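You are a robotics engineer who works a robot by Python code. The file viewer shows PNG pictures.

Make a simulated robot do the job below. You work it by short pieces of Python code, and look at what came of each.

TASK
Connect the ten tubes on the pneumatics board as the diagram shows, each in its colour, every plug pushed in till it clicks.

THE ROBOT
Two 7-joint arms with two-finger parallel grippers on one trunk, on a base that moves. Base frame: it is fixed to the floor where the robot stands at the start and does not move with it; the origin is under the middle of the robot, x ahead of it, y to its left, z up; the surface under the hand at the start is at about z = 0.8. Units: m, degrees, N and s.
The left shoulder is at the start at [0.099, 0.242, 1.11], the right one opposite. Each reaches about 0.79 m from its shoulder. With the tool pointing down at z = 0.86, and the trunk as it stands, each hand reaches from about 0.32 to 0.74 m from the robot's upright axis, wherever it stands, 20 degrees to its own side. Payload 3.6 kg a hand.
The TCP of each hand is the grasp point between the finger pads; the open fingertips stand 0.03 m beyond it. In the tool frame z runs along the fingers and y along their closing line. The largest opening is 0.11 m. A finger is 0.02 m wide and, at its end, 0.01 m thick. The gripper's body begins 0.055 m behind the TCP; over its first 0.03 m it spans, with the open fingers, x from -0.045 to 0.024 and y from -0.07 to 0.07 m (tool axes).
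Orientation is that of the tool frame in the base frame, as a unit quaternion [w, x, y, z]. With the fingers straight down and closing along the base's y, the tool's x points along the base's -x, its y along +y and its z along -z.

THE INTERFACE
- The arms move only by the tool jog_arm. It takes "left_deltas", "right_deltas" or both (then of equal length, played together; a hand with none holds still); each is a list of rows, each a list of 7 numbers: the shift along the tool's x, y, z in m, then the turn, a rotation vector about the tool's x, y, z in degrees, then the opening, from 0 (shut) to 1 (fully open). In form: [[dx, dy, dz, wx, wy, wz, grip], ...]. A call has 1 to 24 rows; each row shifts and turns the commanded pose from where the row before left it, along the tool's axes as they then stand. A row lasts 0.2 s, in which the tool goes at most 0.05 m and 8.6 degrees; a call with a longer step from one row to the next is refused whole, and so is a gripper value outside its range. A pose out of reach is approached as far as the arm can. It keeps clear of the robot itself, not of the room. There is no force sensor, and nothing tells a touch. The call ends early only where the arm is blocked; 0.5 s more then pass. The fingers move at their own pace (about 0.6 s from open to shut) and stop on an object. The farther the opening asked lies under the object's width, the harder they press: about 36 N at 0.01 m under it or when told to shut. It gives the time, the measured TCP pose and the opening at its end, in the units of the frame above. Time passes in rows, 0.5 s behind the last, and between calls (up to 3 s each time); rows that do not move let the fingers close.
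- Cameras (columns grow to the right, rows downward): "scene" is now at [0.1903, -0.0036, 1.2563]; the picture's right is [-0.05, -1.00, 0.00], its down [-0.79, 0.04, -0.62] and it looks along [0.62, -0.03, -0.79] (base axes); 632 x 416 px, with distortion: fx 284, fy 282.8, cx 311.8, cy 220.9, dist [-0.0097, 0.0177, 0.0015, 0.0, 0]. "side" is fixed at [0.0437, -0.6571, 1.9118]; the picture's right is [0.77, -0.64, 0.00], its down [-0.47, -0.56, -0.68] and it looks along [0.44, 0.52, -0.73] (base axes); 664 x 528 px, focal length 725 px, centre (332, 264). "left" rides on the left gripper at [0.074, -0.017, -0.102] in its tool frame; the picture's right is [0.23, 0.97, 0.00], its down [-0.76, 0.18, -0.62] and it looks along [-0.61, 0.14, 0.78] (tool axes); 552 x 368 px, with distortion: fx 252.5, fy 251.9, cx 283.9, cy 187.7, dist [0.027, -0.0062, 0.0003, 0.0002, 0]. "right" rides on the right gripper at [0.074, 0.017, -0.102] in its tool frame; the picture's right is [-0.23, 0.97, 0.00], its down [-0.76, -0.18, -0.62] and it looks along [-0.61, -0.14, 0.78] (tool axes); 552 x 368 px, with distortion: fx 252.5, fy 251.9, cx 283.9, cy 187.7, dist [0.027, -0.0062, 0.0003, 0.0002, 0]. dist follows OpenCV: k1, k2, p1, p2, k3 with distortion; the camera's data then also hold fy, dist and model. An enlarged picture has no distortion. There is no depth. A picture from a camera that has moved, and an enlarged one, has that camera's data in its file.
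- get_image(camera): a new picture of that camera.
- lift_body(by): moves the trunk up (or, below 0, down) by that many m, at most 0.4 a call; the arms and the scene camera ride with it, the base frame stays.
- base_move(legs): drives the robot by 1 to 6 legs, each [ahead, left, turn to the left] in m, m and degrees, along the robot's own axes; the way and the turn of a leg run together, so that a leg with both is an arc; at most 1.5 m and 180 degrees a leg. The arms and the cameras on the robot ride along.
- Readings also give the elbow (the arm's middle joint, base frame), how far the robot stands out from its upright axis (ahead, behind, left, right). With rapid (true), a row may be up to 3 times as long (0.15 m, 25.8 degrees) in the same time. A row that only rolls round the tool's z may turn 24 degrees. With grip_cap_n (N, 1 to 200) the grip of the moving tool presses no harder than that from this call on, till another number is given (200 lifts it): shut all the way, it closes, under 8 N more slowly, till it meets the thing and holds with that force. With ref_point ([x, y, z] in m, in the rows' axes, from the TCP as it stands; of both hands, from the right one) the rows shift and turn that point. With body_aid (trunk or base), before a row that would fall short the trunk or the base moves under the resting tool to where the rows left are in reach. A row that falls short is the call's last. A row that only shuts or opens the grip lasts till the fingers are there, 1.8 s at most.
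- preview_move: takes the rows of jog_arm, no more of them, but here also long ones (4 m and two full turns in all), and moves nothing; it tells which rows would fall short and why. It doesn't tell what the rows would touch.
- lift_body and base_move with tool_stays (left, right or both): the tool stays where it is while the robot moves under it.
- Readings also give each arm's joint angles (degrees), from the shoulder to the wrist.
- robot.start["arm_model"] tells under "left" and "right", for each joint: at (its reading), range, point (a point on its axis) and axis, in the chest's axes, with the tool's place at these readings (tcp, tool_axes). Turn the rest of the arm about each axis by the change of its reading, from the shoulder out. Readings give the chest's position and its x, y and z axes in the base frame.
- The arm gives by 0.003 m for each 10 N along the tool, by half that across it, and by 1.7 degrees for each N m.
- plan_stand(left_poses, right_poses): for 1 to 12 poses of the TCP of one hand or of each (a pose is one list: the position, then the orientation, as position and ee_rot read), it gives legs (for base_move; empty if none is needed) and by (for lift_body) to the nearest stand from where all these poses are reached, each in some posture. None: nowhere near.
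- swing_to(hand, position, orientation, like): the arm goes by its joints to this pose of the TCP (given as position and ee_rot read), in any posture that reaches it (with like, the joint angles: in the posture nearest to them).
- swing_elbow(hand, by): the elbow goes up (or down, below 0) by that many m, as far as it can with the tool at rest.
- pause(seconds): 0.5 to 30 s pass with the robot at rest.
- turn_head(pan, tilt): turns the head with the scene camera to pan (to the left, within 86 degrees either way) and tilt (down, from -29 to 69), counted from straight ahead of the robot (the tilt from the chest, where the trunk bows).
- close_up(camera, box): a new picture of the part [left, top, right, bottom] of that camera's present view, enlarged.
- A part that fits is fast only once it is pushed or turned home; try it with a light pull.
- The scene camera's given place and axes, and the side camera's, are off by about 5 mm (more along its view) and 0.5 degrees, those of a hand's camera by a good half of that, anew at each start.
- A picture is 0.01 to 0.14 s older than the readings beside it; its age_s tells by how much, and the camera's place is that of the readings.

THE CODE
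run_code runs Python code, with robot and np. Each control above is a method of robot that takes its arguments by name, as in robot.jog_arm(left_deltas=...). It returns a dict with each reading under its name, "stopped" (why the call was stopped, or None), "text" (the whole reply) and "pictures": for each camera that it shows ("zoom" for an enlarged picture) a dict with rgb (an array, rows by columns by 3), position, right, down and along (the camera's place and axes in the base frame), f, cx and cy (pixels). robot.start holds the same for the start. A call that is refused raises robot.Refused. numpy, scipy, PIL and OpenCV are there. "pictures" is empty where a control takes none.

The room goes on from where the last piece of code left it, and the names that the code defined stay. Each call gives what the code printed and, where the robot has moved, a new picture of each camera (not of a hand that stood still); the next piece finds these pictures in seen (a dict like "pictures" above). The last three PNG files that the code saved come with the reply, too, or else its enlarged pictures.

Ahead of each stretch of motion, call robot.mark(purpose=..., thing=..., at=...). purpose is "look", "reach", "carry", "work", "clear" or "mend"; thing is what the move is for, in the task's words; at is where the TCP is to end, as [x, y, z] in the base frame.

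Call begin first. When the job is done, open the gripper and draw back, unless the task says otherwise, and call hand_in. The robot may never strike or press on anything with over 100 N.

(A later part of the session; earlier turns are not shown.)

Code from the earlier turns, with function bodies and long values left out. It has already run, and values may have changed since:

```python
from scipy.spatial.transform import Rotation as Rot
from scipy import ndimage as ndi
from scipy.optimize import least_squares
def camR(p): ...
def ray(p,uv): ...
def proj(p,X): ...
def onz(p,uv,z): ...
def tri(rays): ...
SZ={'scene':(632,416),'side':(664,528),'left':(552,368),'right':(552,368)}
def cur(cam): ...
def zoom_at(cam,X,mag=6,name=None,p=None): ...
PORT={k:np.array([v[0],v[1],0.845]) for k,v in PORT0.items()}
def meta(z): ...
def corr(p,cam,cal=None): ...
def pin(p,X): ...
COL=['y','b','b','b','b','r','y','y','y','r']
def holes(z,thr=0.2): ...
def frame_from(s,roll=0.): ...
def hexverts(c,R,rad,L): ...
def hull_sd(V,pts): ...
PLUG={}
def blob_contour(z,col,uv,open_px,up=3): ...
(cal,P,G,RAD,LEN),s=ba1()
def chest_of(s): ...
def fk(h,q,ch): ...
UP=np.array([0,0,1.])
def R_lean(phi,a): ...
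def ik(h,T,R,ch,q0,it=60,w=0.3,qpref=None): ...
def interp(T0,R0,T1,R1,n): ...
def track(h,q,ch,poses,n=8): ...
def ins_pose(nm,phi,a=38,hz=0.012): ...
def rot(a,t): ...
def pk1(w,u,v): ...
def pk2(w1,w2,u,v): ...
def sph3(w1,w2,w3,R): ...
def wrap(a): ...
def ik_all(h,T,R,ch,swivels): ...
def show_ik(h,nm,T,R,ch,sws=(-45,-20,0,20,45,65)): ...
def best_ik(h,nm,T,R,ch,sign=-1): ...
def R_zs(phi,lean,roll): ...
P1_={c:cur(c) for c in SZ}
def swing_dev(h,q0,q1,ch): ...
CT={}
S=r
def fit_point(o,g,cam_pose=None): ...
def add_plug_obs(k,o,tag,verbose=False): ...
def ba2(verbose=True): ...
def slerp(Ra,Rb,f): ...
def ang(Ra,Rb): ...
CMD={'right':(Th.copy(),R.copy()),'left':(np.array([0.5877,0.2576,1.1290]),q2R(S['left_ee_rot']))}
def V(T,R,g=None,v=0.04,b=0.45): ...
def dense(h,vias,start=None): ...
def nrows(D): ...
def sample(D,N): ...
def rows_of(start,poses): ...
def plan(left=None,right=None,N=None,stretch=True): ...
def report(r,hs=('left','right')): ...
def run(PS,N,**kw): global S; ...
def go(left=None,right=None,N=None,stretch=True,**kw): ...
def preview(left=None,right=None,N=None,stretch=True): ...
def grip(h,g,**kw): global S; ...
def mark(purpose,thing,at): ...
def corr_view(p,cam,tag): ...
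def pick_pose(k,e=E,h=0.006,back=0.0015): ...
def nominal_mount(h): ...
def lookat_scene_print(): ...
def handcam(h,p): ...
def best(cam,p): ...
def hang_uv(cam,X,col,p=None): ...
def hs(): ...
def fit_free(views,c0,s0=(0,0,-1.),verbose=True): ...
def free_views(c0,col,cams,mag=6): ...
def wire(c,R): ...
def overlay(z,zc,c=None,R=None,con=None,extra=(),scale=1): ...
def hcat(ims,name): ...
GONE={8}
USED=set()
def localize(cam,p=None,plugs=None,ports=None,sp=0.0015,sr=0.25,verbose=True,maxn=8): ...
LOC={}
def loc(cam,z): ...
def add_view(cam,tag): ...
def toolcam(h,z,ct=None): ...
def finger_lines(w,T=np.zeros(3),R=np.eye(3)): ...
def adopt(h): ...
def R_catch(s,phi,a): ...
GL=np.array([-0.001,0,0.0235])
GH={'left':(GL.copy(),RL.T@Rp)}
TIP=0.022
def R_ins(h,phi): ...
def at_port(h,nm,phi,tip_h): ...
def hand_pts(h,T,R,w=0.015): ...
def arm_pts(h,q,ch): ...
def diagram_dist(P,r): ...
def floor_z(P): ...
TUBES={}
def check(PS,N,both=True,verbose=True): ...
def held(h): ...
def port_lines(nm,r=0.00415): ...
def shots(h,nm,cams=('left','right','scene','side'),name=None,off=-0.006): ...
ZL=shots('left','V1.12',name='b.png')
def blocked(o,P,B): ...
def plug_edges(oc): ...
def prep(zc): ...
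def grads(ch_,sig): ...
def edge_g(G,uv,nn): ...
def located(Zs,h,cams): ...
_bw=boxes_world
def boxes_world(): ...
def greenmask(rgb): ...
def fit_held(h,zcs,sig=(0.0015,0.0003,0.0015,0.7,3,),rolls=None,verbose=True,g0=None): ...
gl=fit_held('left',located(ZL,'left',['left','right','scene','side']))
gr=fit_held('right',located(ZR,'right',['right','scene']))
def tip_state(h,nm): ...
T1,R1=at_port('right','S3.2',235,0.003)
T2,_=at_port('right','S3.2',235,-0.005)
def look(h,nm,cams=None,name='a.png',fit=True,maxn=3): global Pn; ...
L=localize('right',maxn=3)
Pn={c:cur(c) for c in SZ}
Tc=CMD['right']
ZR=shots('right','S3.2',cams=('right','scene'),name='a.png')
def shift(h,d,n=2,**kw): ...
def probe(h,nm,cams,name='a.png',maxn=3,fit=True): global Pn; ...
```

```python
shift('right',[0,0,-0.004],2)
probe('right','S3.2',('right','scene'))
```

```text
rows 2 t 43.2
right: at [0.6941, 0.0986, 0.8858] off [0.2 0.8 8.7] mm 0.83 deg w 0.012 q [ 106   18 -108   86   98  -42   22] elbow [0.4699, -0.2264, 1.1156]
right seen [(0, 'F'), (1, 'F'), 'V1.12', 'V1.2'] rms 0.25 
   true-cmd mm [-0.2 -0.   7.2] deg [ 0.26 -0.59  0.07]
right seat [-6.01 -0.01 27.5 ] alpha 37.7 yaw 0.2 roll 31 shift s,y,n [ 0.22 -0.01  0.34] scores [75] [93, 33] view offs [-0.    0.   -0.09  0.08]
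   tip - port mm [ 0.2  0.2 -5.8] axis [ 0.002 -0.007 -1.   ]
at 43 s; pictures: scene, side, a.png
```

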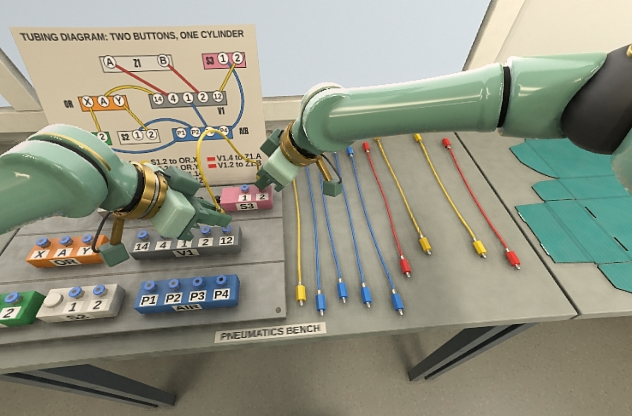

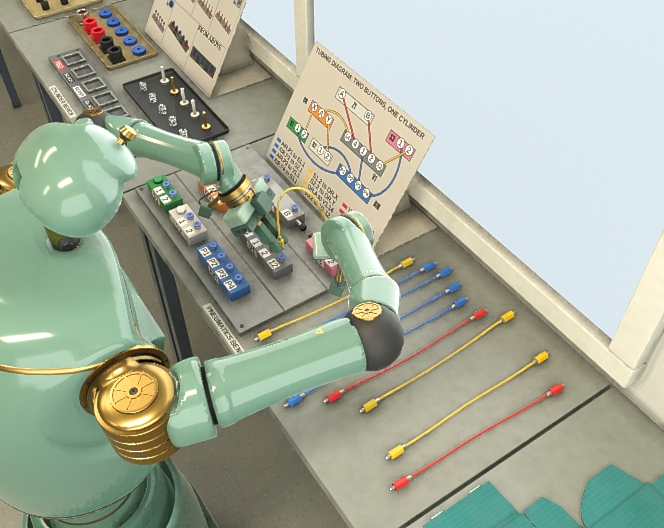

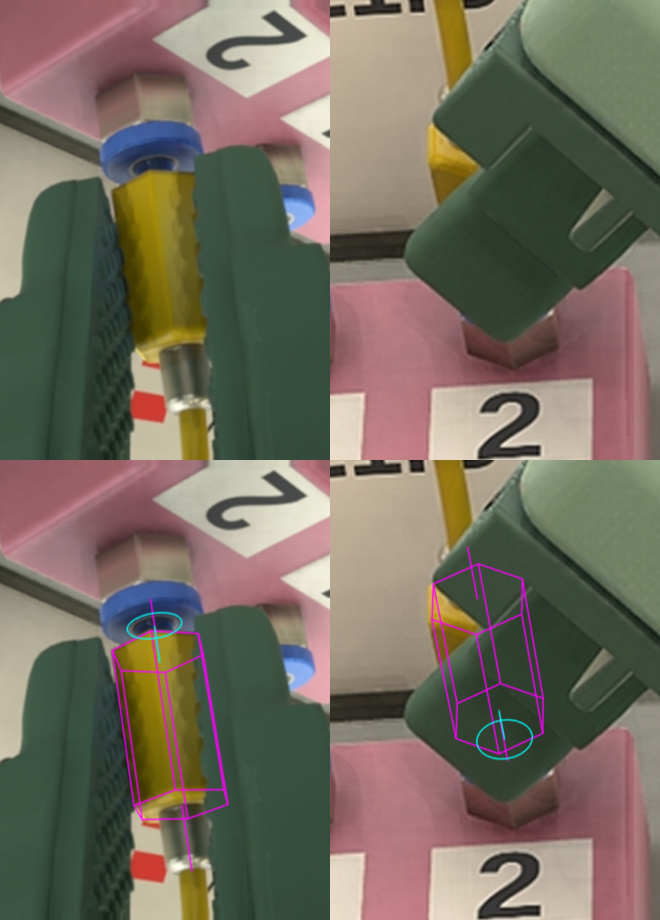

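```python
print(S['text'])
ch=chest_of(S); T,R,_,_=fk('right',np.radians(S['right_joint angles']),ch); print('fk-cmd',(T-CMD['right'][0])*1000)
print(Pn['scene']['position'],Pn['scene']['along'],' before: ',P1_['scene']['position'],P1_['scene']['along'])
localize('scene',maxn=2); L=localize('left',maxn=3)
z=zoom_at('right',GH['right'][0]+GH['right'][1][:,0]*0.014,6,'a.png',p=toolcam('right',Pn['right']))
```

```text
time_s: 43.2
left_position: [0.6053, 0.1981, 0.9038]
left_ee_rot: [0.268, 0.476, 0.823, -0.153]
left_width: 0.0136
left_joint angles: [76.9, 51.7, -70.0, 123.4, 88.1, -74.2, 35.9]
left_elbow: [0.4422, 0.5601, 1.0202]
right_position: [0.6941, 0.0986, 0.8858]
right_ee_rot: [0.288, -0.44, 0.838, 0.146]
right_width: 0.012
right_joint angles: [106.0, 17.8, -108.1, 86.5, 97.6, -41.7, 21.7]
right_elbow: [0.4699, -0.2264, 1.1156]
right joints allow a turn about the tool's z of: [200.0, -190.0]
trunk travel left (down, up): [-0.227, 0.536]
robot x, y, heading: [0.0995, 0.1231, -5.6]
stands out: [0.636, 0.324, 0.539, 0.382]
chest position: [0.1777, 0.1167, 1.1138]
chest axes: [[0.9703, -0.0978, -0.221], [0.1003, 0.995, 0.0001], [0.2199, -0.0223, 0.9753]]
head pan, tilt: [-5.0, 52.0]
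fk-cmd [-1.0933  1.7355  9.4197]
[0.2867 0.0981 1.2553] [ 0.6048 -0.1153 -0.788 ]  before:  [0.2875 0.0984 1.256 ] [ 0.6041 -0.1154 -0.7885]
scene seen [(1, 'N'), (0, 'N'), 'P4', 'P3', 'P2', 'P1', 'V1.2', 'S2.2', 'S2.1', 'V1.14'] [-0.   0.1  0.1] [ 0.01 -0.01 -0.  ]
left seen [(1, 'N'), (2, 'N'), (3, 'N'), 'V1.1', 'V1.2', 'V1.12', 'S3.1'] rms 2.48 
   true-cmd mm [-0.5 -0.2  0.4] deg [ 0.03 -0.02  0.03]
at 43 s; pictures: a.png
```

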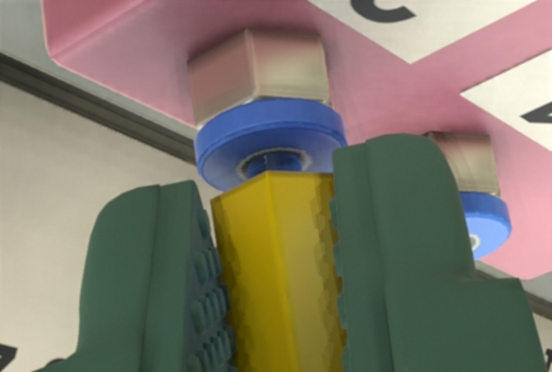

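```python
shift('right',[0,0,-0.003],2)
probe('right','S3.2',('right','scene'))
z=zoom_at('right',GH['right'][0]+GH['right'][1][:,0]*0.014,6,'b.png',p=toolcam('right',Pn['right'])); print(S['right_joint angles'])
```

```text
rows 2 t 43.9
right: at [0.6941, 0.0981, 0.8807] off [0.2 0.3 6.6] mm 0.72 deg w 0.012 q [ 106   18 -108   86   97  -42   22] elbow [0.4701, -0.2264, 1.1132]
right seen [(0, 'F'), (1, 'F'), 'V1.12', 'V1.2', 'V1.1'] rms 0.29 
   true-cmd mm [-0.3  0.   6.4] deg [ 0.17 -0.54  0.06]
right seat [-5.88  0.   27.42] alpha 37.9 yaw 0.2 roll 31 shift s,y,n [0.24 0.   0.19] scores [70] [96, 28] view offs [ 0.   -0.   -0.12 -0.21]
   tip - port mm [-0.  -0.  -9.7] axis [-0.002 -0.01  -1.   ]
[105.6, 17.7, -108.2, 86.3, 97.3, -41.6, 21.7]
at 44 s; pictures: scene, right, side, a.png, b.png
```

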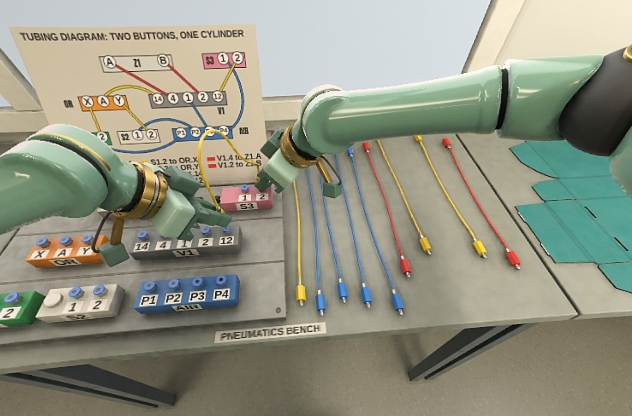

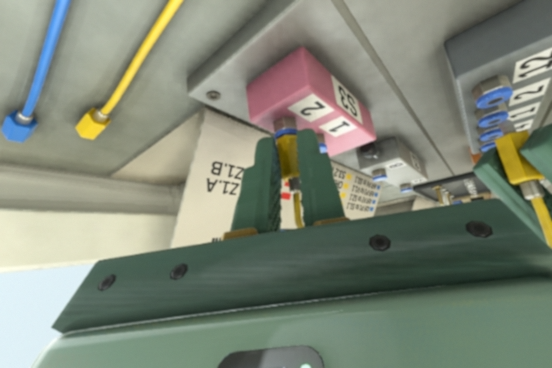

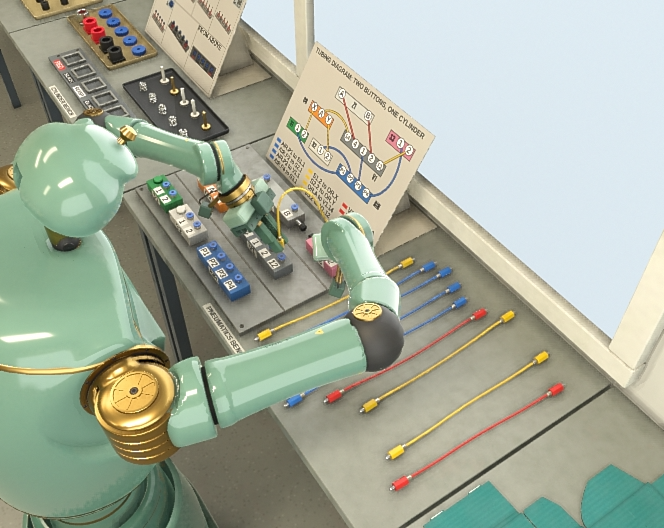

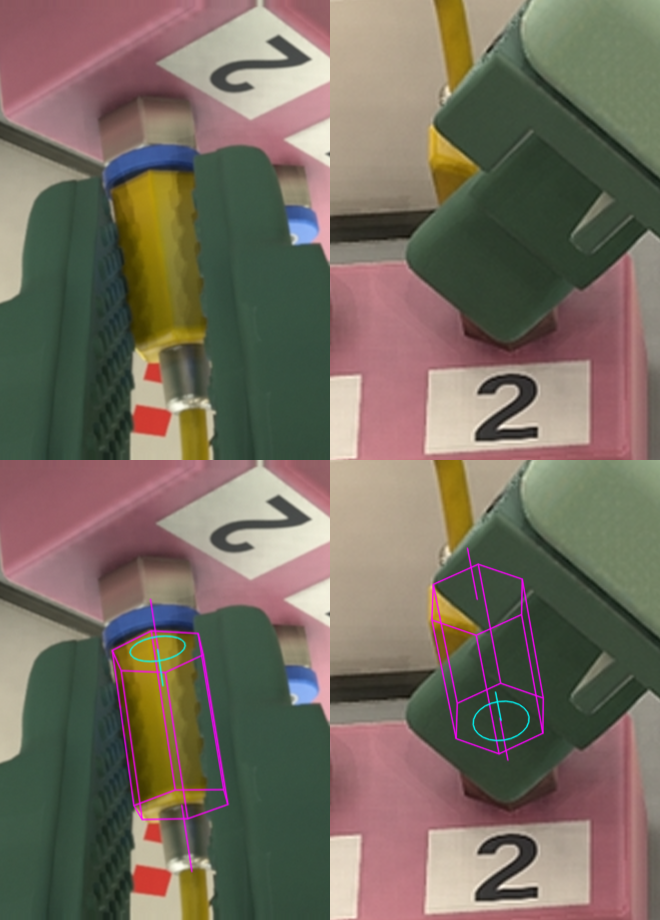

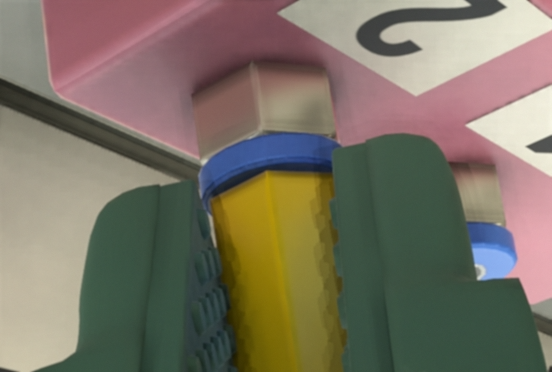

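```python
import inspect
def localize(cam,p=None,plugs=None,ports=None,sp=0.0015,sr=0.25,verbose=True,maxn=8,extra=()):
    p=p or cur(cam); pc=best(cam,p); W,H=SZ[cam]; obs=[]
    def vis(X):
        if (X-pc['position'])@pc['along']<0.04: return False
        u=proj(pc,X); return 5<u[0]<W-5 and 5<u[1]<(H-5 if cam not in CT else 235) and not blocked(pc['position'],X[None],_bw())[0]
    keys=[k for k in PLUG if k[0] not in GONE] if plugs is None else plugs
    keys=sorted([k for k in keys if vis(PLUG[k]['c'])],key=lambda k:np.linalg.norm(PLUG[k]['c']-pc['position']))
    n=0
    for k in keys[:maxn+4]:
        if n>=maxn: break
        g=PLUG[k]; z=zoom_at(cam,g['c'],6,p=pc); zc=best(cam,z); d=(g['c']-zc['position'])@zc['along']; u=pin(zc,g['c'])[0]
        con=blob_contour(z,COL[k[0]],u,0.009*z['f']/d)
        if con is None or len(con)<20 or np.linalg.norm(con.mean(0)-u)*d/z['f']>0.012: continue
        uv,sc,an,inl=fit_point(dict(con=con),g,zc)
        if inl>0.8 and abs(sc-1)<0.04 and abs(an)<2.5: obs.append((k,g['c'],meta(zc),uv,1.0)); n+=1
    names=[k for k in (PORT if ports is None else ports) if k not in USED and vis(PORT[k])]
    zs=[]
    for nm in sorted(names,key=lambda k:np.linalg.norm(PORT[k]-pc['position']))[:12]:
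        X=PORT[nm]; z=None
        for zz,hh in zs:
            u=pin(best(cam,zz),X)[0]; mg=0.011*zz['f']/((X-pc['position'])@pc['along'])
            if mg<u[0]<W-mg and mg*.7<u[1]<H-mg*.7: z,hl=zz,hh
        if z is None: z=zoom_at(cam,X,6,p=pc); hl=holes(z) or holes(z,0.14); zs.append((z,hl))
        zc=best(cam,z); u=pin(zc,X)[0]; D=X-zc['position']; d=D@zc['along']
        for h_ in hl:
            e=np.hypot(h_[0]-u[0],h_[1]-u[1])*d/z['f']; r=np.sqrt(h_[4]/np.pi*d**3/z['f']**2/abs(D[2]))
            if e<0.010 and 0.0034<r<0.0049: obs.append((nm,X,meta(zc),np.array(h_[:2])+0.5,0.5+0.00008*z['f']/d))
    obs+=list(extra); dropped=[]
    while True:
        def res(x):
            r=[(pin(corr(zc,cam,{cam:x}),X)[0]-uv)/sg for _,X,zc,uv,sg in obs]
            return np.concatenate(r+[x[:3]/sp,x[3:]/np.radians(sr)])
        s=least_squares(res,np.zeros(6),x_scale=0.001,loss='soft_l1')
        rr=np.linalg.norm(s.fun[:-6].reshape(-1,2),axis=1)
        if len(obs)>2 and rr.max()>2.5: dropped.append(obs.pop(int(rr.argmax()))[0])
        else: break
    q=corr(pc,cam,{cam:s.x}); out=dict(d=s.x,cam=q,n=len(obs),obs=obs)
    if cam in CT:
        Rw=camR(q)@CT[cam][1].T; Tw=q['position']-Rw@CT[cam][0]; out['T'],out['R']=Tw,Rw
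        if verbose: print(cam,'seen',[o[0] for o in obs],'dropped',dropped,'rms',round(float(np.std(s.fun[:-6])) if obs else 0,2),'\n   true-cmd mm',np.round((Tw-CMD[cam][0])*1000,1),'deg',np.round(np.degrees(Rot.from_matrix(Rw@CMD[cam][1].T).as_rotvec()),2))
    elif verbose: print(cam,len(obs),'seen',np.round(s.x[:3]*1000,1),np.round(np.degrees(s.x[3:]),2))
    LOC[cam]=out; return out
USED.add('S3.2')
localize('left',maxn=3); adopt('left'); print(tip_state('left','V1.12'))
T1,R1=at_port('left','V1.12',120,0.003); T2,_=at_port('left','V1.12',120,-0.0165)
Tr,Rr=CMD['right']
mark('work','yellow plug into V1.12',T2)
go(left=[V(T1,R1,v=0.006,b=0.2),V(T2,R1,v=0.004)],right=[V(Tr+UP*0.0088,Rr,v=0.003)],stretch=False)
probe('right','S3.2',('right','scene'),'a.png'); probe('left','V1.12',('left','right','scene','side'),'b.png')
```

```text
left seen [(2, 'N'), (3, 'N'), 'V1.1', 'V1.2', 'V1.12', 'S3.1'] dropped [(1, 'N')] rms 0.25 
   true-cmd mm [-0.3 -0.2  0.2] deg [ 0.01 -0.    0.03]
[-0.8106 -0.0082 11.961 ]
rows 8 t 45.7
left: at [0.6064, 0.1976, 0.8807] off [ 0.6 -0.6  6.9] mm 0.94 deg w 0.0136 q [ 74  52 -70 122  84 -71  33] elbow [0.4367, 0.5622, 1.014]
right: at [0.6943, 0.0986, 0.8811] off [ 0.4  0.8 -1.8] mm 0.45 deg w 0.012 q [ 107   17 -110   86   98  -42   22] elbow [0.4705, -0.2209, 1.1209]
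right seen [(0, 'F'), (1, 'F')] dropped [] rms 0.38 
   true-cmd mm [ 0.2 -0.4 -1.9] deg [-0.19 -0.11  0.13]
right seat [-6.36 -0.1  28.42] alpha 38.1 yaw 0.2 roll 31 shift s,y,n [ 0.75 -0.1   1.17] scores [64] [90, 25] view offs [-0.   -0.   -0.26  0.07]
   tip - port mm [ 0.7  0.1 -9.9] axis [-0.01  -0.019 -1.   ]
left seen [(6, 'N'), 'V1.1', 'V1.2'] dropped [] rms 0.11 
   true-cmd mm [0.1 0.2 6.2] deg [-0.7   0.1  -0.07]
left seat [-0.85  0.15 23.41] alpha 35.6 yaw 0.3 roll 59 shift s,y,n [ 0.17  0.15 -0.06] scores [229] [116, 92, 64, 79] view offs [-0.   -0.   -0.26 -0.39 -0.17 -0.25 -0.01 -0.26]
   tip - port mm [  0.3  -0.1 -10.3] axis [ 0.008 -0.007 -1.   ]
at 46 s; pictures: scene, left, side, a.png, b.png
```

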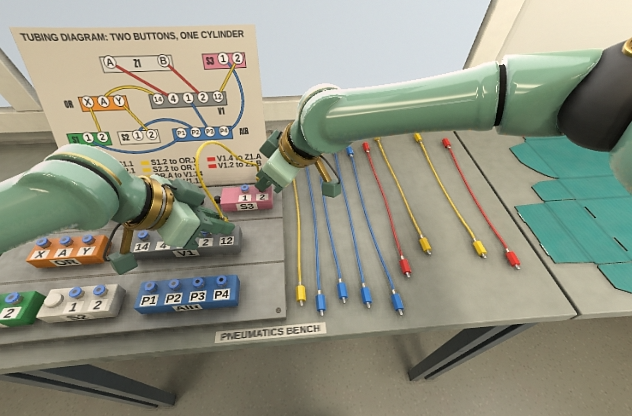

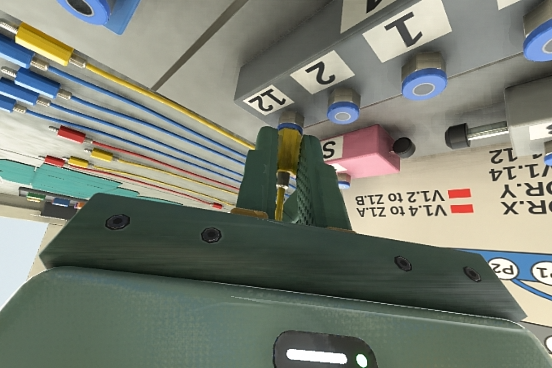

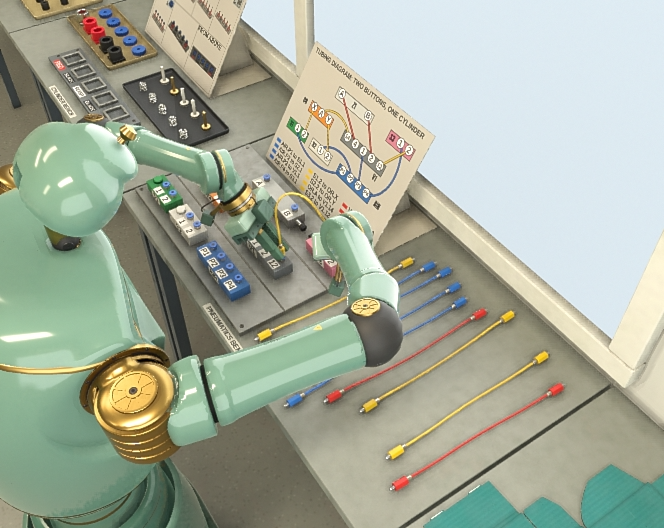

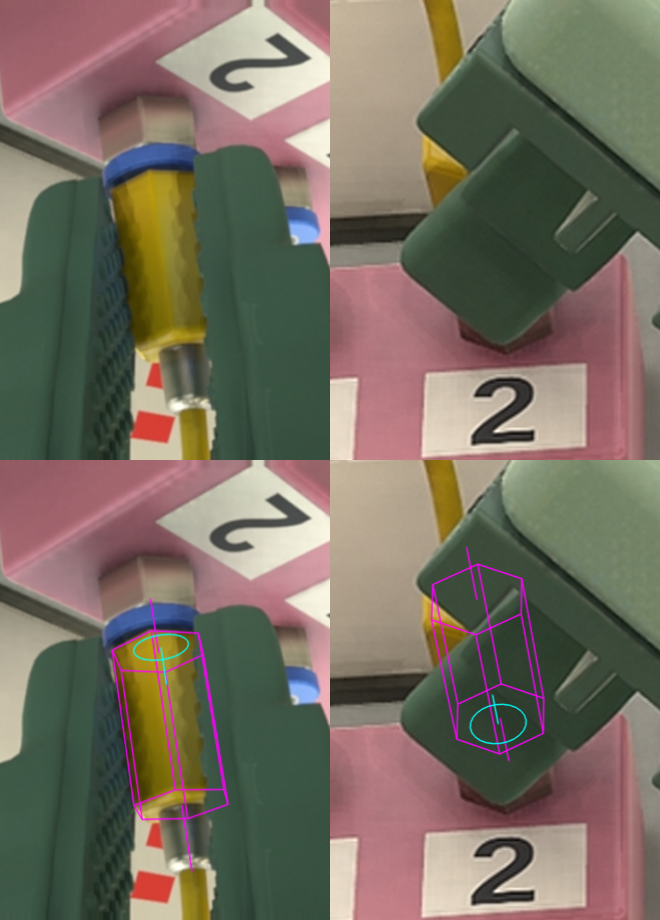

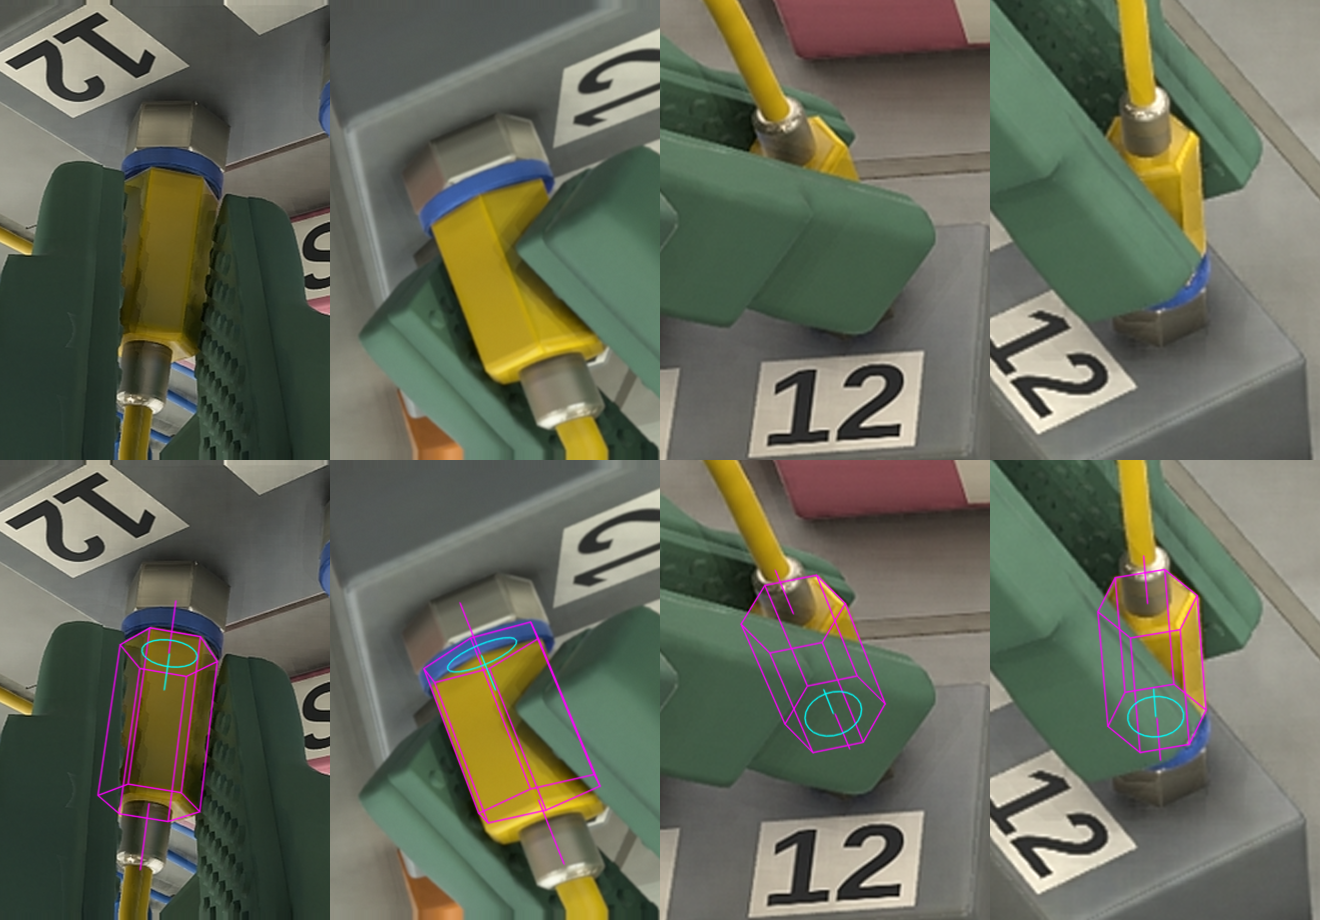

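```python
USED.add('V1.12')
Tl,Rl=CMD['left']; Tr,Rr=CMD['right']
G24=0.024/0.11
back=Tr-UP*0.002-Rr[:,2]*0.05
mark('work','light pull on the yellow plug in V1.12',Tl+UP*0.0088)
PS={'left':[(Tl+UP*d,Rl,0.0) for d in(0.003,0.006,0.0088)],'right':[(Tr-UP*0.002,Rr,G24)]*3}
run(PS,3)
probe('left','V1.12',('left','scene'),'b.png')
```

```text
rows 3 t 46.6
left: at [0.6065, 0.1973, 0.8809] off [ 0.7 -0.9 -1.7] mm 0.35 deg w 0.0136 q [ 74  51 -71 122  85 -72  34] elbow [0.4367, 0.5595, 1.014]
right: at [0.6921, 0.0996, 0.8828] off [-1.8  1.8  1.9] mm 0.23 deg w 0.0238 q [ 107   17 -109   86   98  -41   22] elbow [0.4709, -0.221, 1.1234]
left seen [(2, 'N'), (6, 'N'), 'V1.1', 'V1.2'] dropped [] rms 0.3 
   true-cmd mm [ 0.3 -0.3 -2.6] deg [-0.2   0.   -0.08]
left seat [-0.68  0.05 23.11] alpha 35.9 yaw 0.0 roll 57 shift s,y,n [ 0.03  0.05 -0.37] scores [108] [114, 60] view offs [-0.   -0.   -0.04 -0.43]
   tip - port mm [  0.2   0.1 -10.3] axis [ 0.004  0.005 -1.   ]
at 47 s; pictures: scene, right, side, b.png
```

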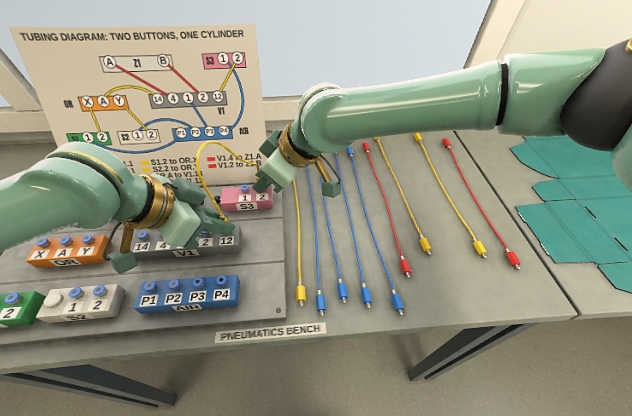

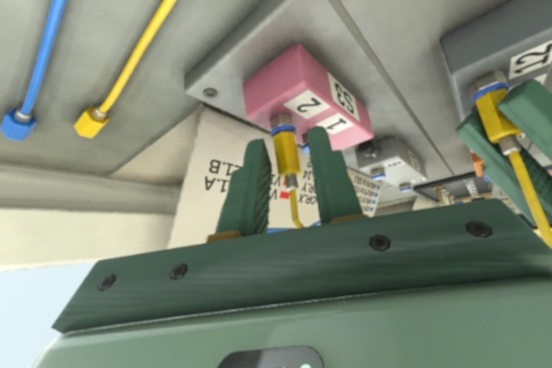

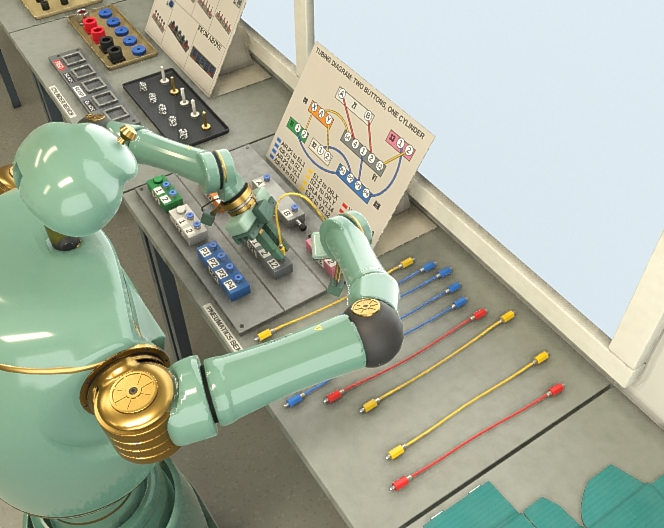

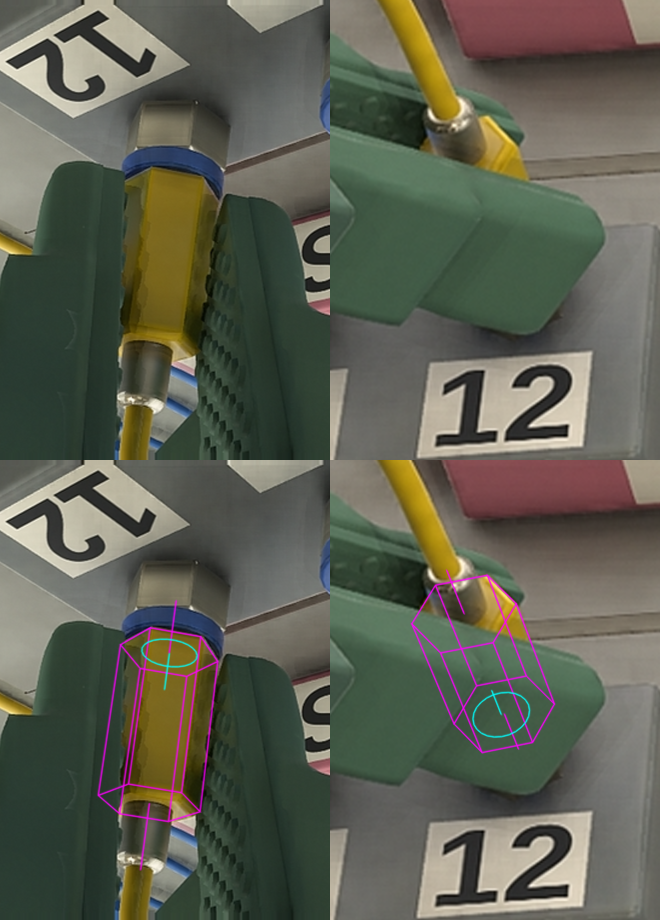

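```python
def arch(a,b,L=0.299,n=30):
    """rough shape of a plugged tube"""
    A=PORT[a]+UP*0.034; B=PORT[b]+UP*0.034; t=np.linspace(0,1,n)[:,None]
    def cur_(k): return (1-t)**3*A+3*(1-t)**2*t*(A+UP*k)+3*(1-t)*t**2*(B+UP*k)+t**3*B
    ks=np.linspace(0.02,0.3,60); ls=[np.linalg.norm(np.diff(cur_(k),axis=0),axis=1).sum() for k in ks]
    C=cur_(np.interp(L,ls,ks)); return np.vstack([PORT[a]+UP*0.012,PORT[a]+UP*0.022,C,PORT[b]+UP*0.022,PORT[b]+UP*0.012])
TUBES['Y1']=arch('S3.2','V1.12'); print(TUBES['Y1'][:,2].max())
Tl,Rl=CMD['left']; Tr,Rr=CMD['right']
T,R=pick_pose((4,'F'))
mark('clear','yellow plug in V1.12',Tl-Rl[:,2]*0.08)
rv=[V(Tr-Rr[:,2]*0.055,Rr,v=0.025),V([0.73,-0.04,0.96],slerp(Rr,R,0.55)),V(T+UP*0.06-R[:,2]*0.01,R),V(T+UP*0.02,R,v=0.025)]
grip('left',G24)
lv=[V(Tl-Rl[:,2]*0.09,Rl,v=0.02)]
PS,N=plan(lv,rv,stretch=False); o=check(PS,N); print(np.round(o).astype(int)); r=preview(lv,rv,stretch=False)
```

```text
1.0085048122847255
grip None 47.3
left: at [0.6073, 0.1977, 0.8846] off [ 1.5 -0.5  2. ] mm 0.35 deg w 0.0245 q [ 74  51 -71 122  85 -72  34] elbow [0.4406, 0.5599, 1.0156]
hands apart min 82 | ferrules apart max 425 end 425 | left: over things 11 diagram 160 tubes 8 | right: over things 9 diagram 76 tubes 12
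[[ 82 122  11 160   8  12  76  12]
 [ 99 136  26 172  14  32  94  24]
 [122 159  40 185  22  81 103  35]
 [144 181  55 197  32  85 106  47]
 [158 204  69 210  43  89 109  59]
 [173 221  77 216  48  91 112  72]
 [186 233  77 216  48  94 116  86]
 [199 245  77 216  48  96 120  98]
 [214 258  77 216  48  98 124 105]
 [228 271  77 216  48  98 127 109]
 [241 284  77 216  48  98 131 111]
 [243 298  77 216  48  96 134 110]
 [245 312  77 216  48  93 138 111]
 [246 326  77 216  48  89 141 111]
 [249 341  77 216  48  82 143 113]
 [254 356  77 216  48  76 141 117]
 [260 373  77 216  48  68 140 123]
 [265 389  77 216  48  59 141 131]
 [270 408  77 216  48  45 140 141]
 [270 420  77 216  48  21 136 143]
 [270 425  77 216  48   9 134 143]]
rows 21 every row is in reach
at 47 s; pictures: scene, left, side
```

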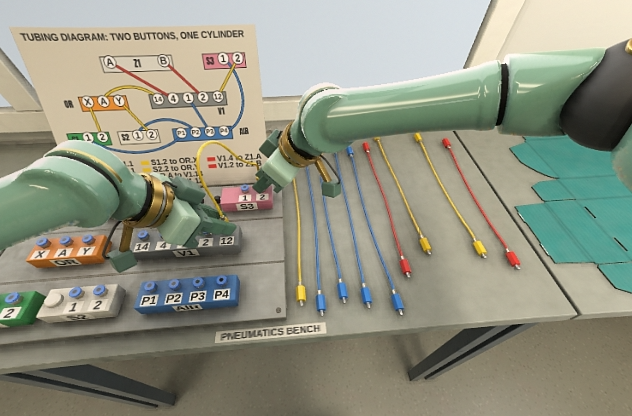

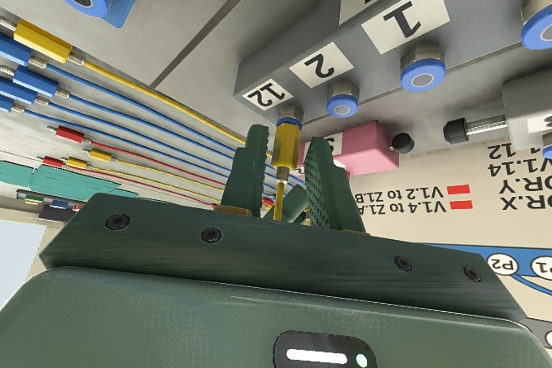

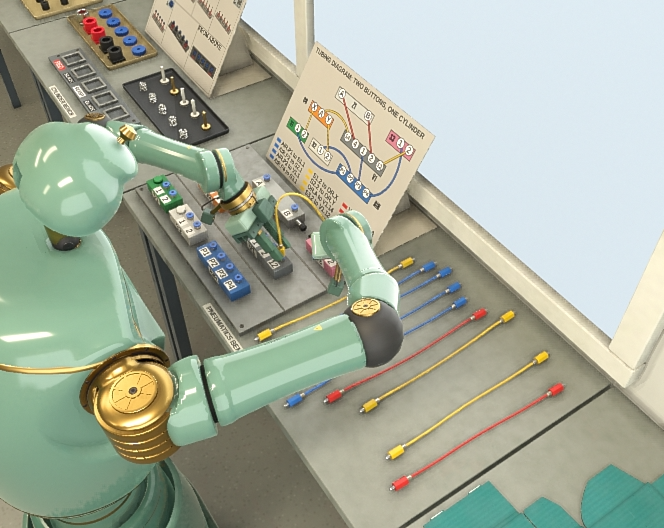

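```python
mark('reach','blue tube for P4 to S3.1',T)
run(PS,N)
localize('right',maxn=6); adopt('right')
def plug_here(k,h='right',name=None):
    """pose of a lying plug from the hand camera, at the bench's height"""
    g=PLUG[k]; z=zoom_at(h,g['c'],5,p=best(h,cur(h))); zc=best(h,z); d=(g['c']-zc['position'])@zc['along']
    con=blob_contour(z,COL[k[0]],pin(zc,g['c'])[0],0.009*z['f']/d); a0=np.arctan2(g['s'][1],g['s'][0])
    def res(x): return hull_sd(pin(zc,hexverts(g['c']+[x[0],x[1],0],frame_from([np.cos(a0+x[2]),np.sin(a0+x[2]),0]),RAD,LEN)),con)
    s=least_squares(res,np.zeros(3),x_scale=[.001,.001,.02],loss='soft_l1',f_scale=2); s=least_squares(res,s.x,x_scale=[.001,.001,.02],loss='cauchy',f_scale=1.5); x=s.x
    new=dict(c=g['c']+[x[0],x[1],0],s=np.array([np.cos(a0+x[2]),np.sin(a0+x[2]),0]))
    print(k,'moved mm',np.round(x[:2]*1000,1),'deg',round(np.degrees(x[2]),1),'inl',round(float(np.mean(np.abs(s.fun)<2)),2))
    if name: hcat([overlay(z,zc,new['c'],frame_from(new['s']),con,extra=finger_lines(S[h+'_width'],*CMD[h]))],name)
    return new
g4=plug_here((4,'F'),name='a.png')
```

```text
rows 21 t 52.0
left: at [0.5809, 0.2438, 0.9571] off [1.3 0.2 1.3] mm 0.35 deg w 0.0245 q [ 82  62 -66 131 100 -77  34] elbow [0.4109, 0.6029, 1.0609]
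right: at [0.8113, -0.1034, 0.849] off [-1.3  2.7  3.7] mm 0.21 deg w 0.0238 q [ 103   22 -120   75   48  -48  -75] elbow [0.4612, -0.2538, 1.0966]
right seen [(4, 'F'), (5, 'F'), (2, 'F'), (6, 'F')] dropped [] rms 0.47 
   true-cmd mm [0.3 2.7 2.6] deg [ 0.23 -0.12 -0.03]
(4, 'F') moved mm [0. 0.] deg -0.4 inl 0.94
at 52 s; pictures: scene, right, left, side, a.png
```

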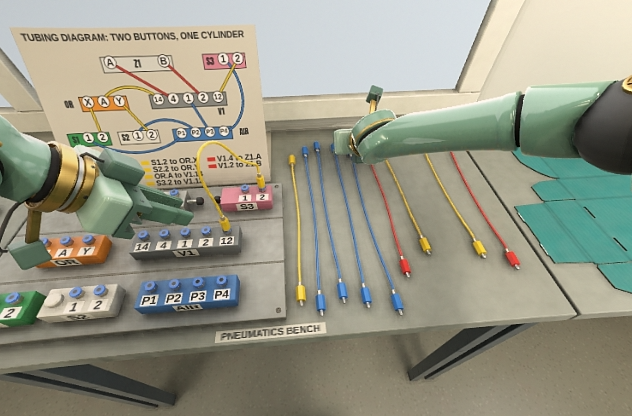

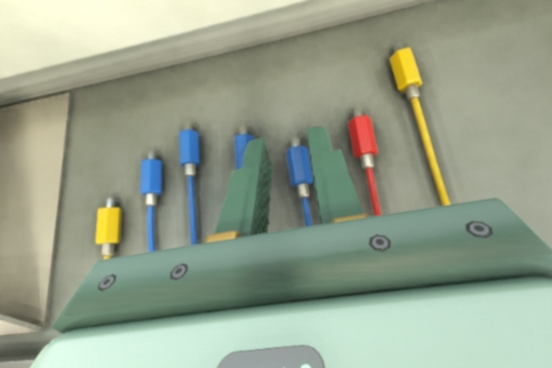

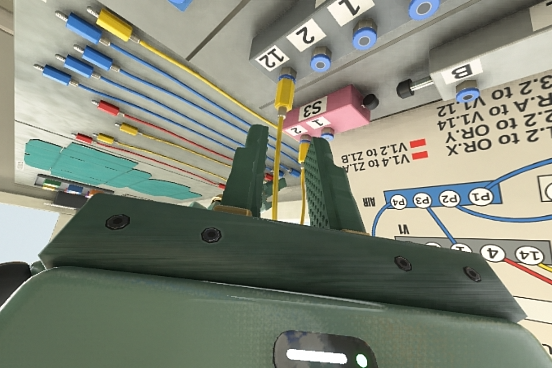

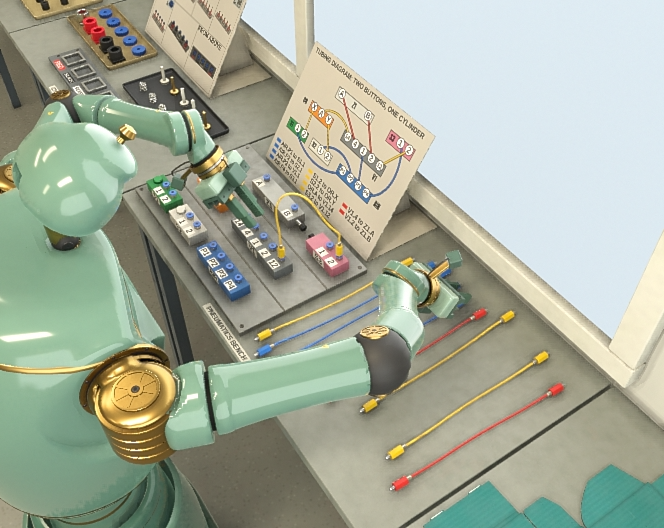

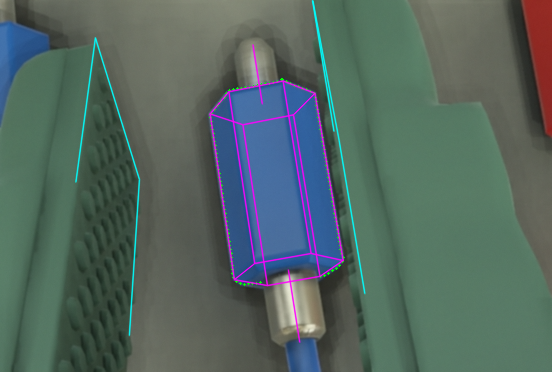

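```python
def grasp_far(k,g=None,back=0.002):
    if g is not None: PLUG[k]=g
    T,R=pick_pose(k,back=back); T0,R0=CMD['right']
    go(right=[V(T+UP*0.011,R,v=0.012,b=0.3),V(T,R,v=0.008)]); grip('right',0.0)
    Rp=frame_from(PLUG[k]['s']); GH['right']=(R.T@(PLUG[k]['c']-T),R.T@Rp); GONE.add(k[0])
    z=zoom_at('right',GH['right'][0],4,p=toolcam('right',cur('right')))
    GH['right']=fit_held('right',[dict(best('right',z),own=True)],sig=(0.0015,0.0003,0.0007,0.7,0.7),rolls=[0,-15,15,30])
    hcat([overlay(z,toolcam('right',z),*GH['right'])],'a.png')
def lift_plan(k,spot,phiL=100,lvia=None,excess=0.002):
    drop=0.308 if COL[k[0]]=='b' else 0.259
    T0,R0=CMD['right']; c0=T0+R0@GH['right'][0]; Rh=R_zs(200,30,-60)
    cE=np.array([spot[0]+0.035,spot[1]-0.047,0.7985+TIP+drop-excess]); d=cE-c0
    def via(fx,fz,f,**kw):
        R=slerp(R0,Rh,f); c=c0+np.array([d[0]*fx,d[1]*fx,d[2]*fz]); return V(c-R@GH['right'][0],R,**kw)
    rv=[via(0.02,0.16,0.04,v=0.025),via(0.20,0.69,0.35),via(0.64,0.97,0.75),via(1,1,1,v=0.025)]
    RL=R_lean(phiL,38); TL=np.array([spot[0],spot[1],0.82])-RL@GL; TLh=TL-RL[:,2]*0.07+UP*0.03
    lv=list(lvia(RL) if lvia else [])+[V(TLh,RL,g=0.04/0.11)]
    return lv,rv
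grasp_far((4,'F'),g4)
spot=(0.468,-0.078)
lv,rv=lift_plan((4,'F'),spot,lvia=lambda RL:[V([0.49,0.17,0.98],slerp(CMD['left'][1],RL,0.5))])
PS,N=plan(lv,rv); o=check(PS,N); r=preview(lv,rv)
```

```text
rows 4 t 53.2
right: at [0.8108, -0.1062, 0.8274] off [-1.3 -0.3  2.1] mm 0.13 deg w 0.0238 q [ 100   22 -120   73   45  -48  -74] elbow [0.4613, -0.2463, 1.0814]
grip None 53.7
right: at [0.8107, -0.1062, 0.8274] off [-1.4 -0.3  2.1] mm 0.20 deg w 0.0133 q [ 100   22 -119   73   44  -48  -74] elbow [0.4608, -0.2483, 1.0827]
right seat [-3.8  -0.06 27.8 ] alpha 38.0 yaw -0.0 roll -2 shift s,y,n [ 0.09 -0.06 -0.24] scores [68, 69, 68, 54] [131] view offs [-0.  0.]
hands apart min 156 | ferrules apart max 427 end 235 | left: over things 79 diagram 222 tubes 42 | right: over things 0 diagram 133 tubes 142
rows 18 every row is in reach
at 54 s; pictures: scene, right, side, a.png
```

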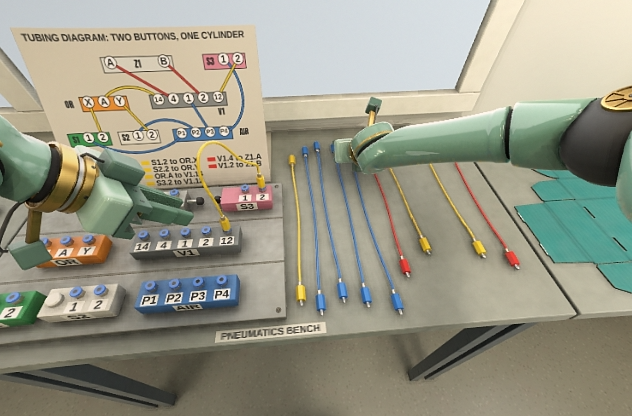

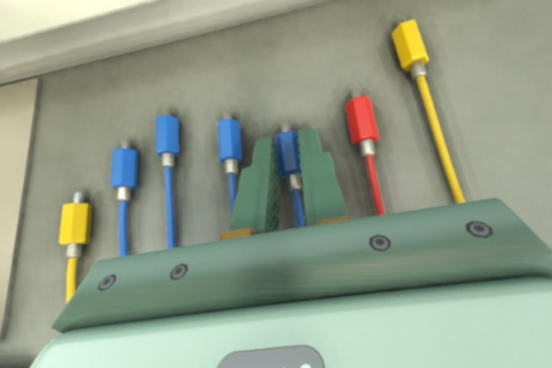

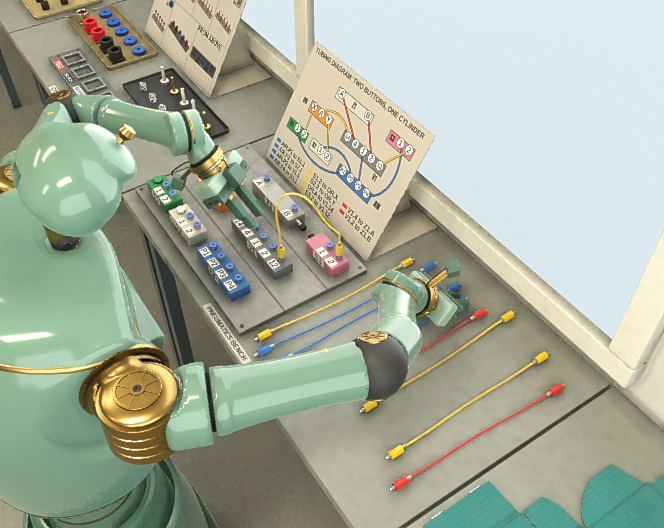

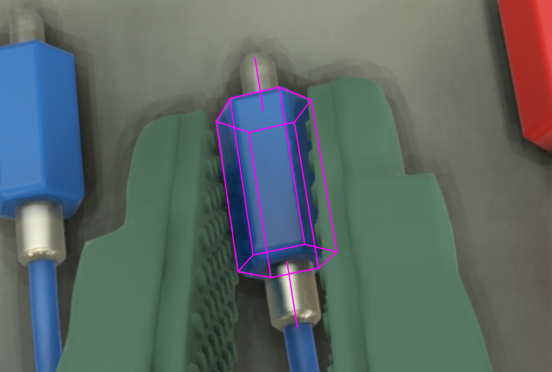

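```python
mark('carry','blue tube for P4 to S3.1',rv[-1]['T'])
run(PS,N)
```

```text
rows 18 t 58.1
left: at [0.4586, -0.0198, 0.9252] off [0.7 0.7 2.1] mm 0.23 deg w 0.0396 q [ 83  13 -80 122  81 -85  57] elbow [0.5191, 0.3672, 1.0105]
right: at [0.4872, -0.1349, 1.1506] off [-2.3 -1.5  1. ] mm 0.34 deg w 0.0134 q [ 153   64 -100  130  139  -97   11] elbow [0.2509, -0.4031, 1.2345]
at 58 s; pictures: scene, right, left, side
```

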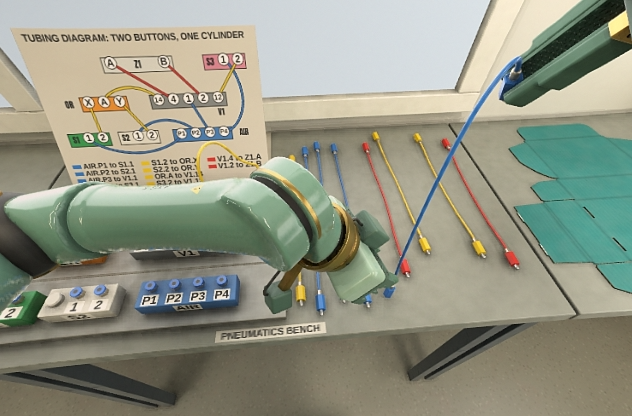

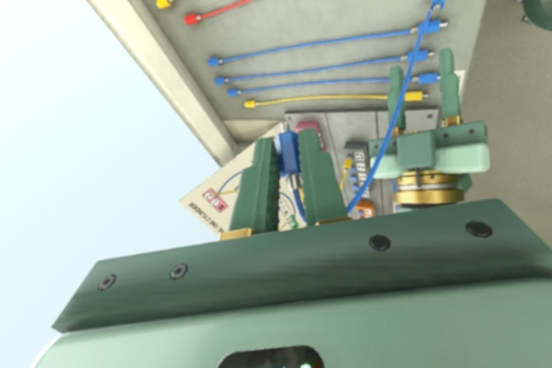

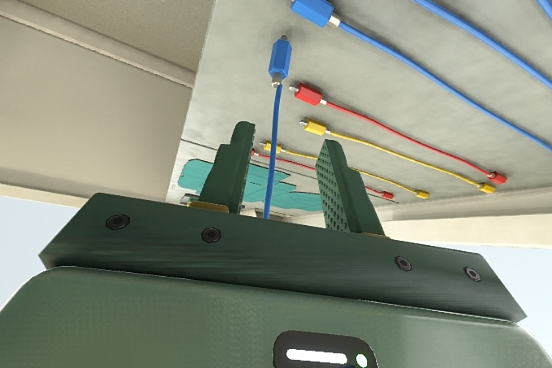

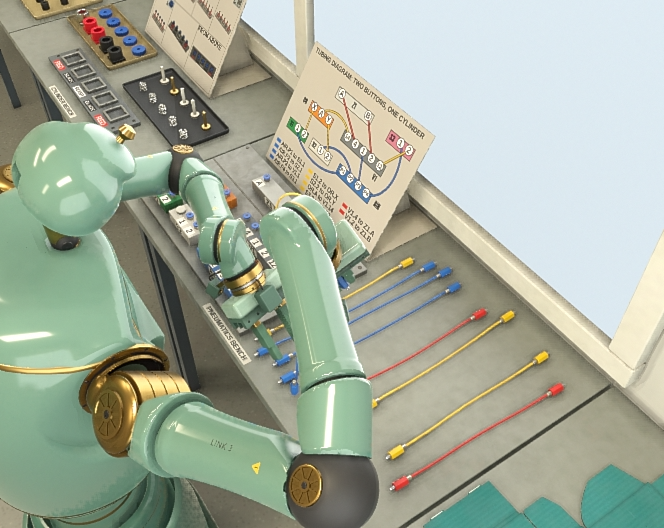

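```python
def standing(col,uvs,name='a.png',cams=None):
    """pose of the standing plug from its rough pixels in two or more cameras"""
    P={c:cur(c) for c in uvs}
    if len(uvs)>1: c0,e=tri([ray(best(c,P[c]),uv) for c,uv in uvs.items()])
    else: (c,uv),=uvs.items(); c0=onz(best(c,P[c]),uv,0.82); e=None
    views,zz=free_views(c0,col,cams or list(uvs))
    if len(views)>1: c0,e=tri([ray(v[0],v[1].mean(0)) for v in views])
    c,Rp=fit_free(views,c0); print('rays',e,'tip',c+Rp[:,0]*TIP,'corner azimuth',round(np.degrees(np.arctan2(Rp[1,1],Rp[0,1]))%60))
    hcat([overlay(z,v[0],c,Rp,v[1]) for z,v in zip(zz,views)],name); return c,Rp
for h in('left','right'): localize(h,maxn=5); adopt(h)
c,Rp=standing('b',{'left':(280,58),'scene':(391,288)})
localize('scene',maxn=2); Pn={c_:cur(c_) for c_ in SZ}
Zs=shots('right','P4',cams=('right','scene'),off=0); GH['right']=fit_held('right',located(Zs,'right',['right','scene']),rolls=[0,-15,15,30]); Zs=shots('right','P4',cams=('right','scene'),name='b.png',off=0)
```

```text
left seen [(5, 'N'), (6, 'N'), (7, 'N'), (5, 'F'), (6, 'F')] dropped [] rms 0.36 
   true-cmd mm [1.1 1.  0.3] deg [-0.05  0.11 -0.28]
right seen [(3, 'N'), (2, 'N'), (1, 'N'), (0, 'N'), (5, 'F'), 'V1.14'] dropped [] rms 0.63 
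   true-cmd mm [-1.7 -2.9 -0.1] deg [-0.3  -0.05  0.15]
centre [ 0.428  -0.08    0.8291] axis [-0.0468 -0.2549 -0.9658] tilt 15.0 inliers 0.43
rays [0.0015971244693266334, 0.0015971244693266254] tip [ 0.427  -0.0857  0.8079] corner azimuth 38
scene 8 seen [-0.  -0.   0.1] [-0.01 -0.02 -0.  ]
right seat [-4.16 -0.11 28.07] alpha 39.0 yaw -0.1 roll 5 shift s,y,n [-0.01 -0.11  0.45] scores [114, 125, 127, 128] [115, 108] view offs [ 0.   -0.   -0.15 -0.54]
at 70 s; pictures: a.png, b.png
```

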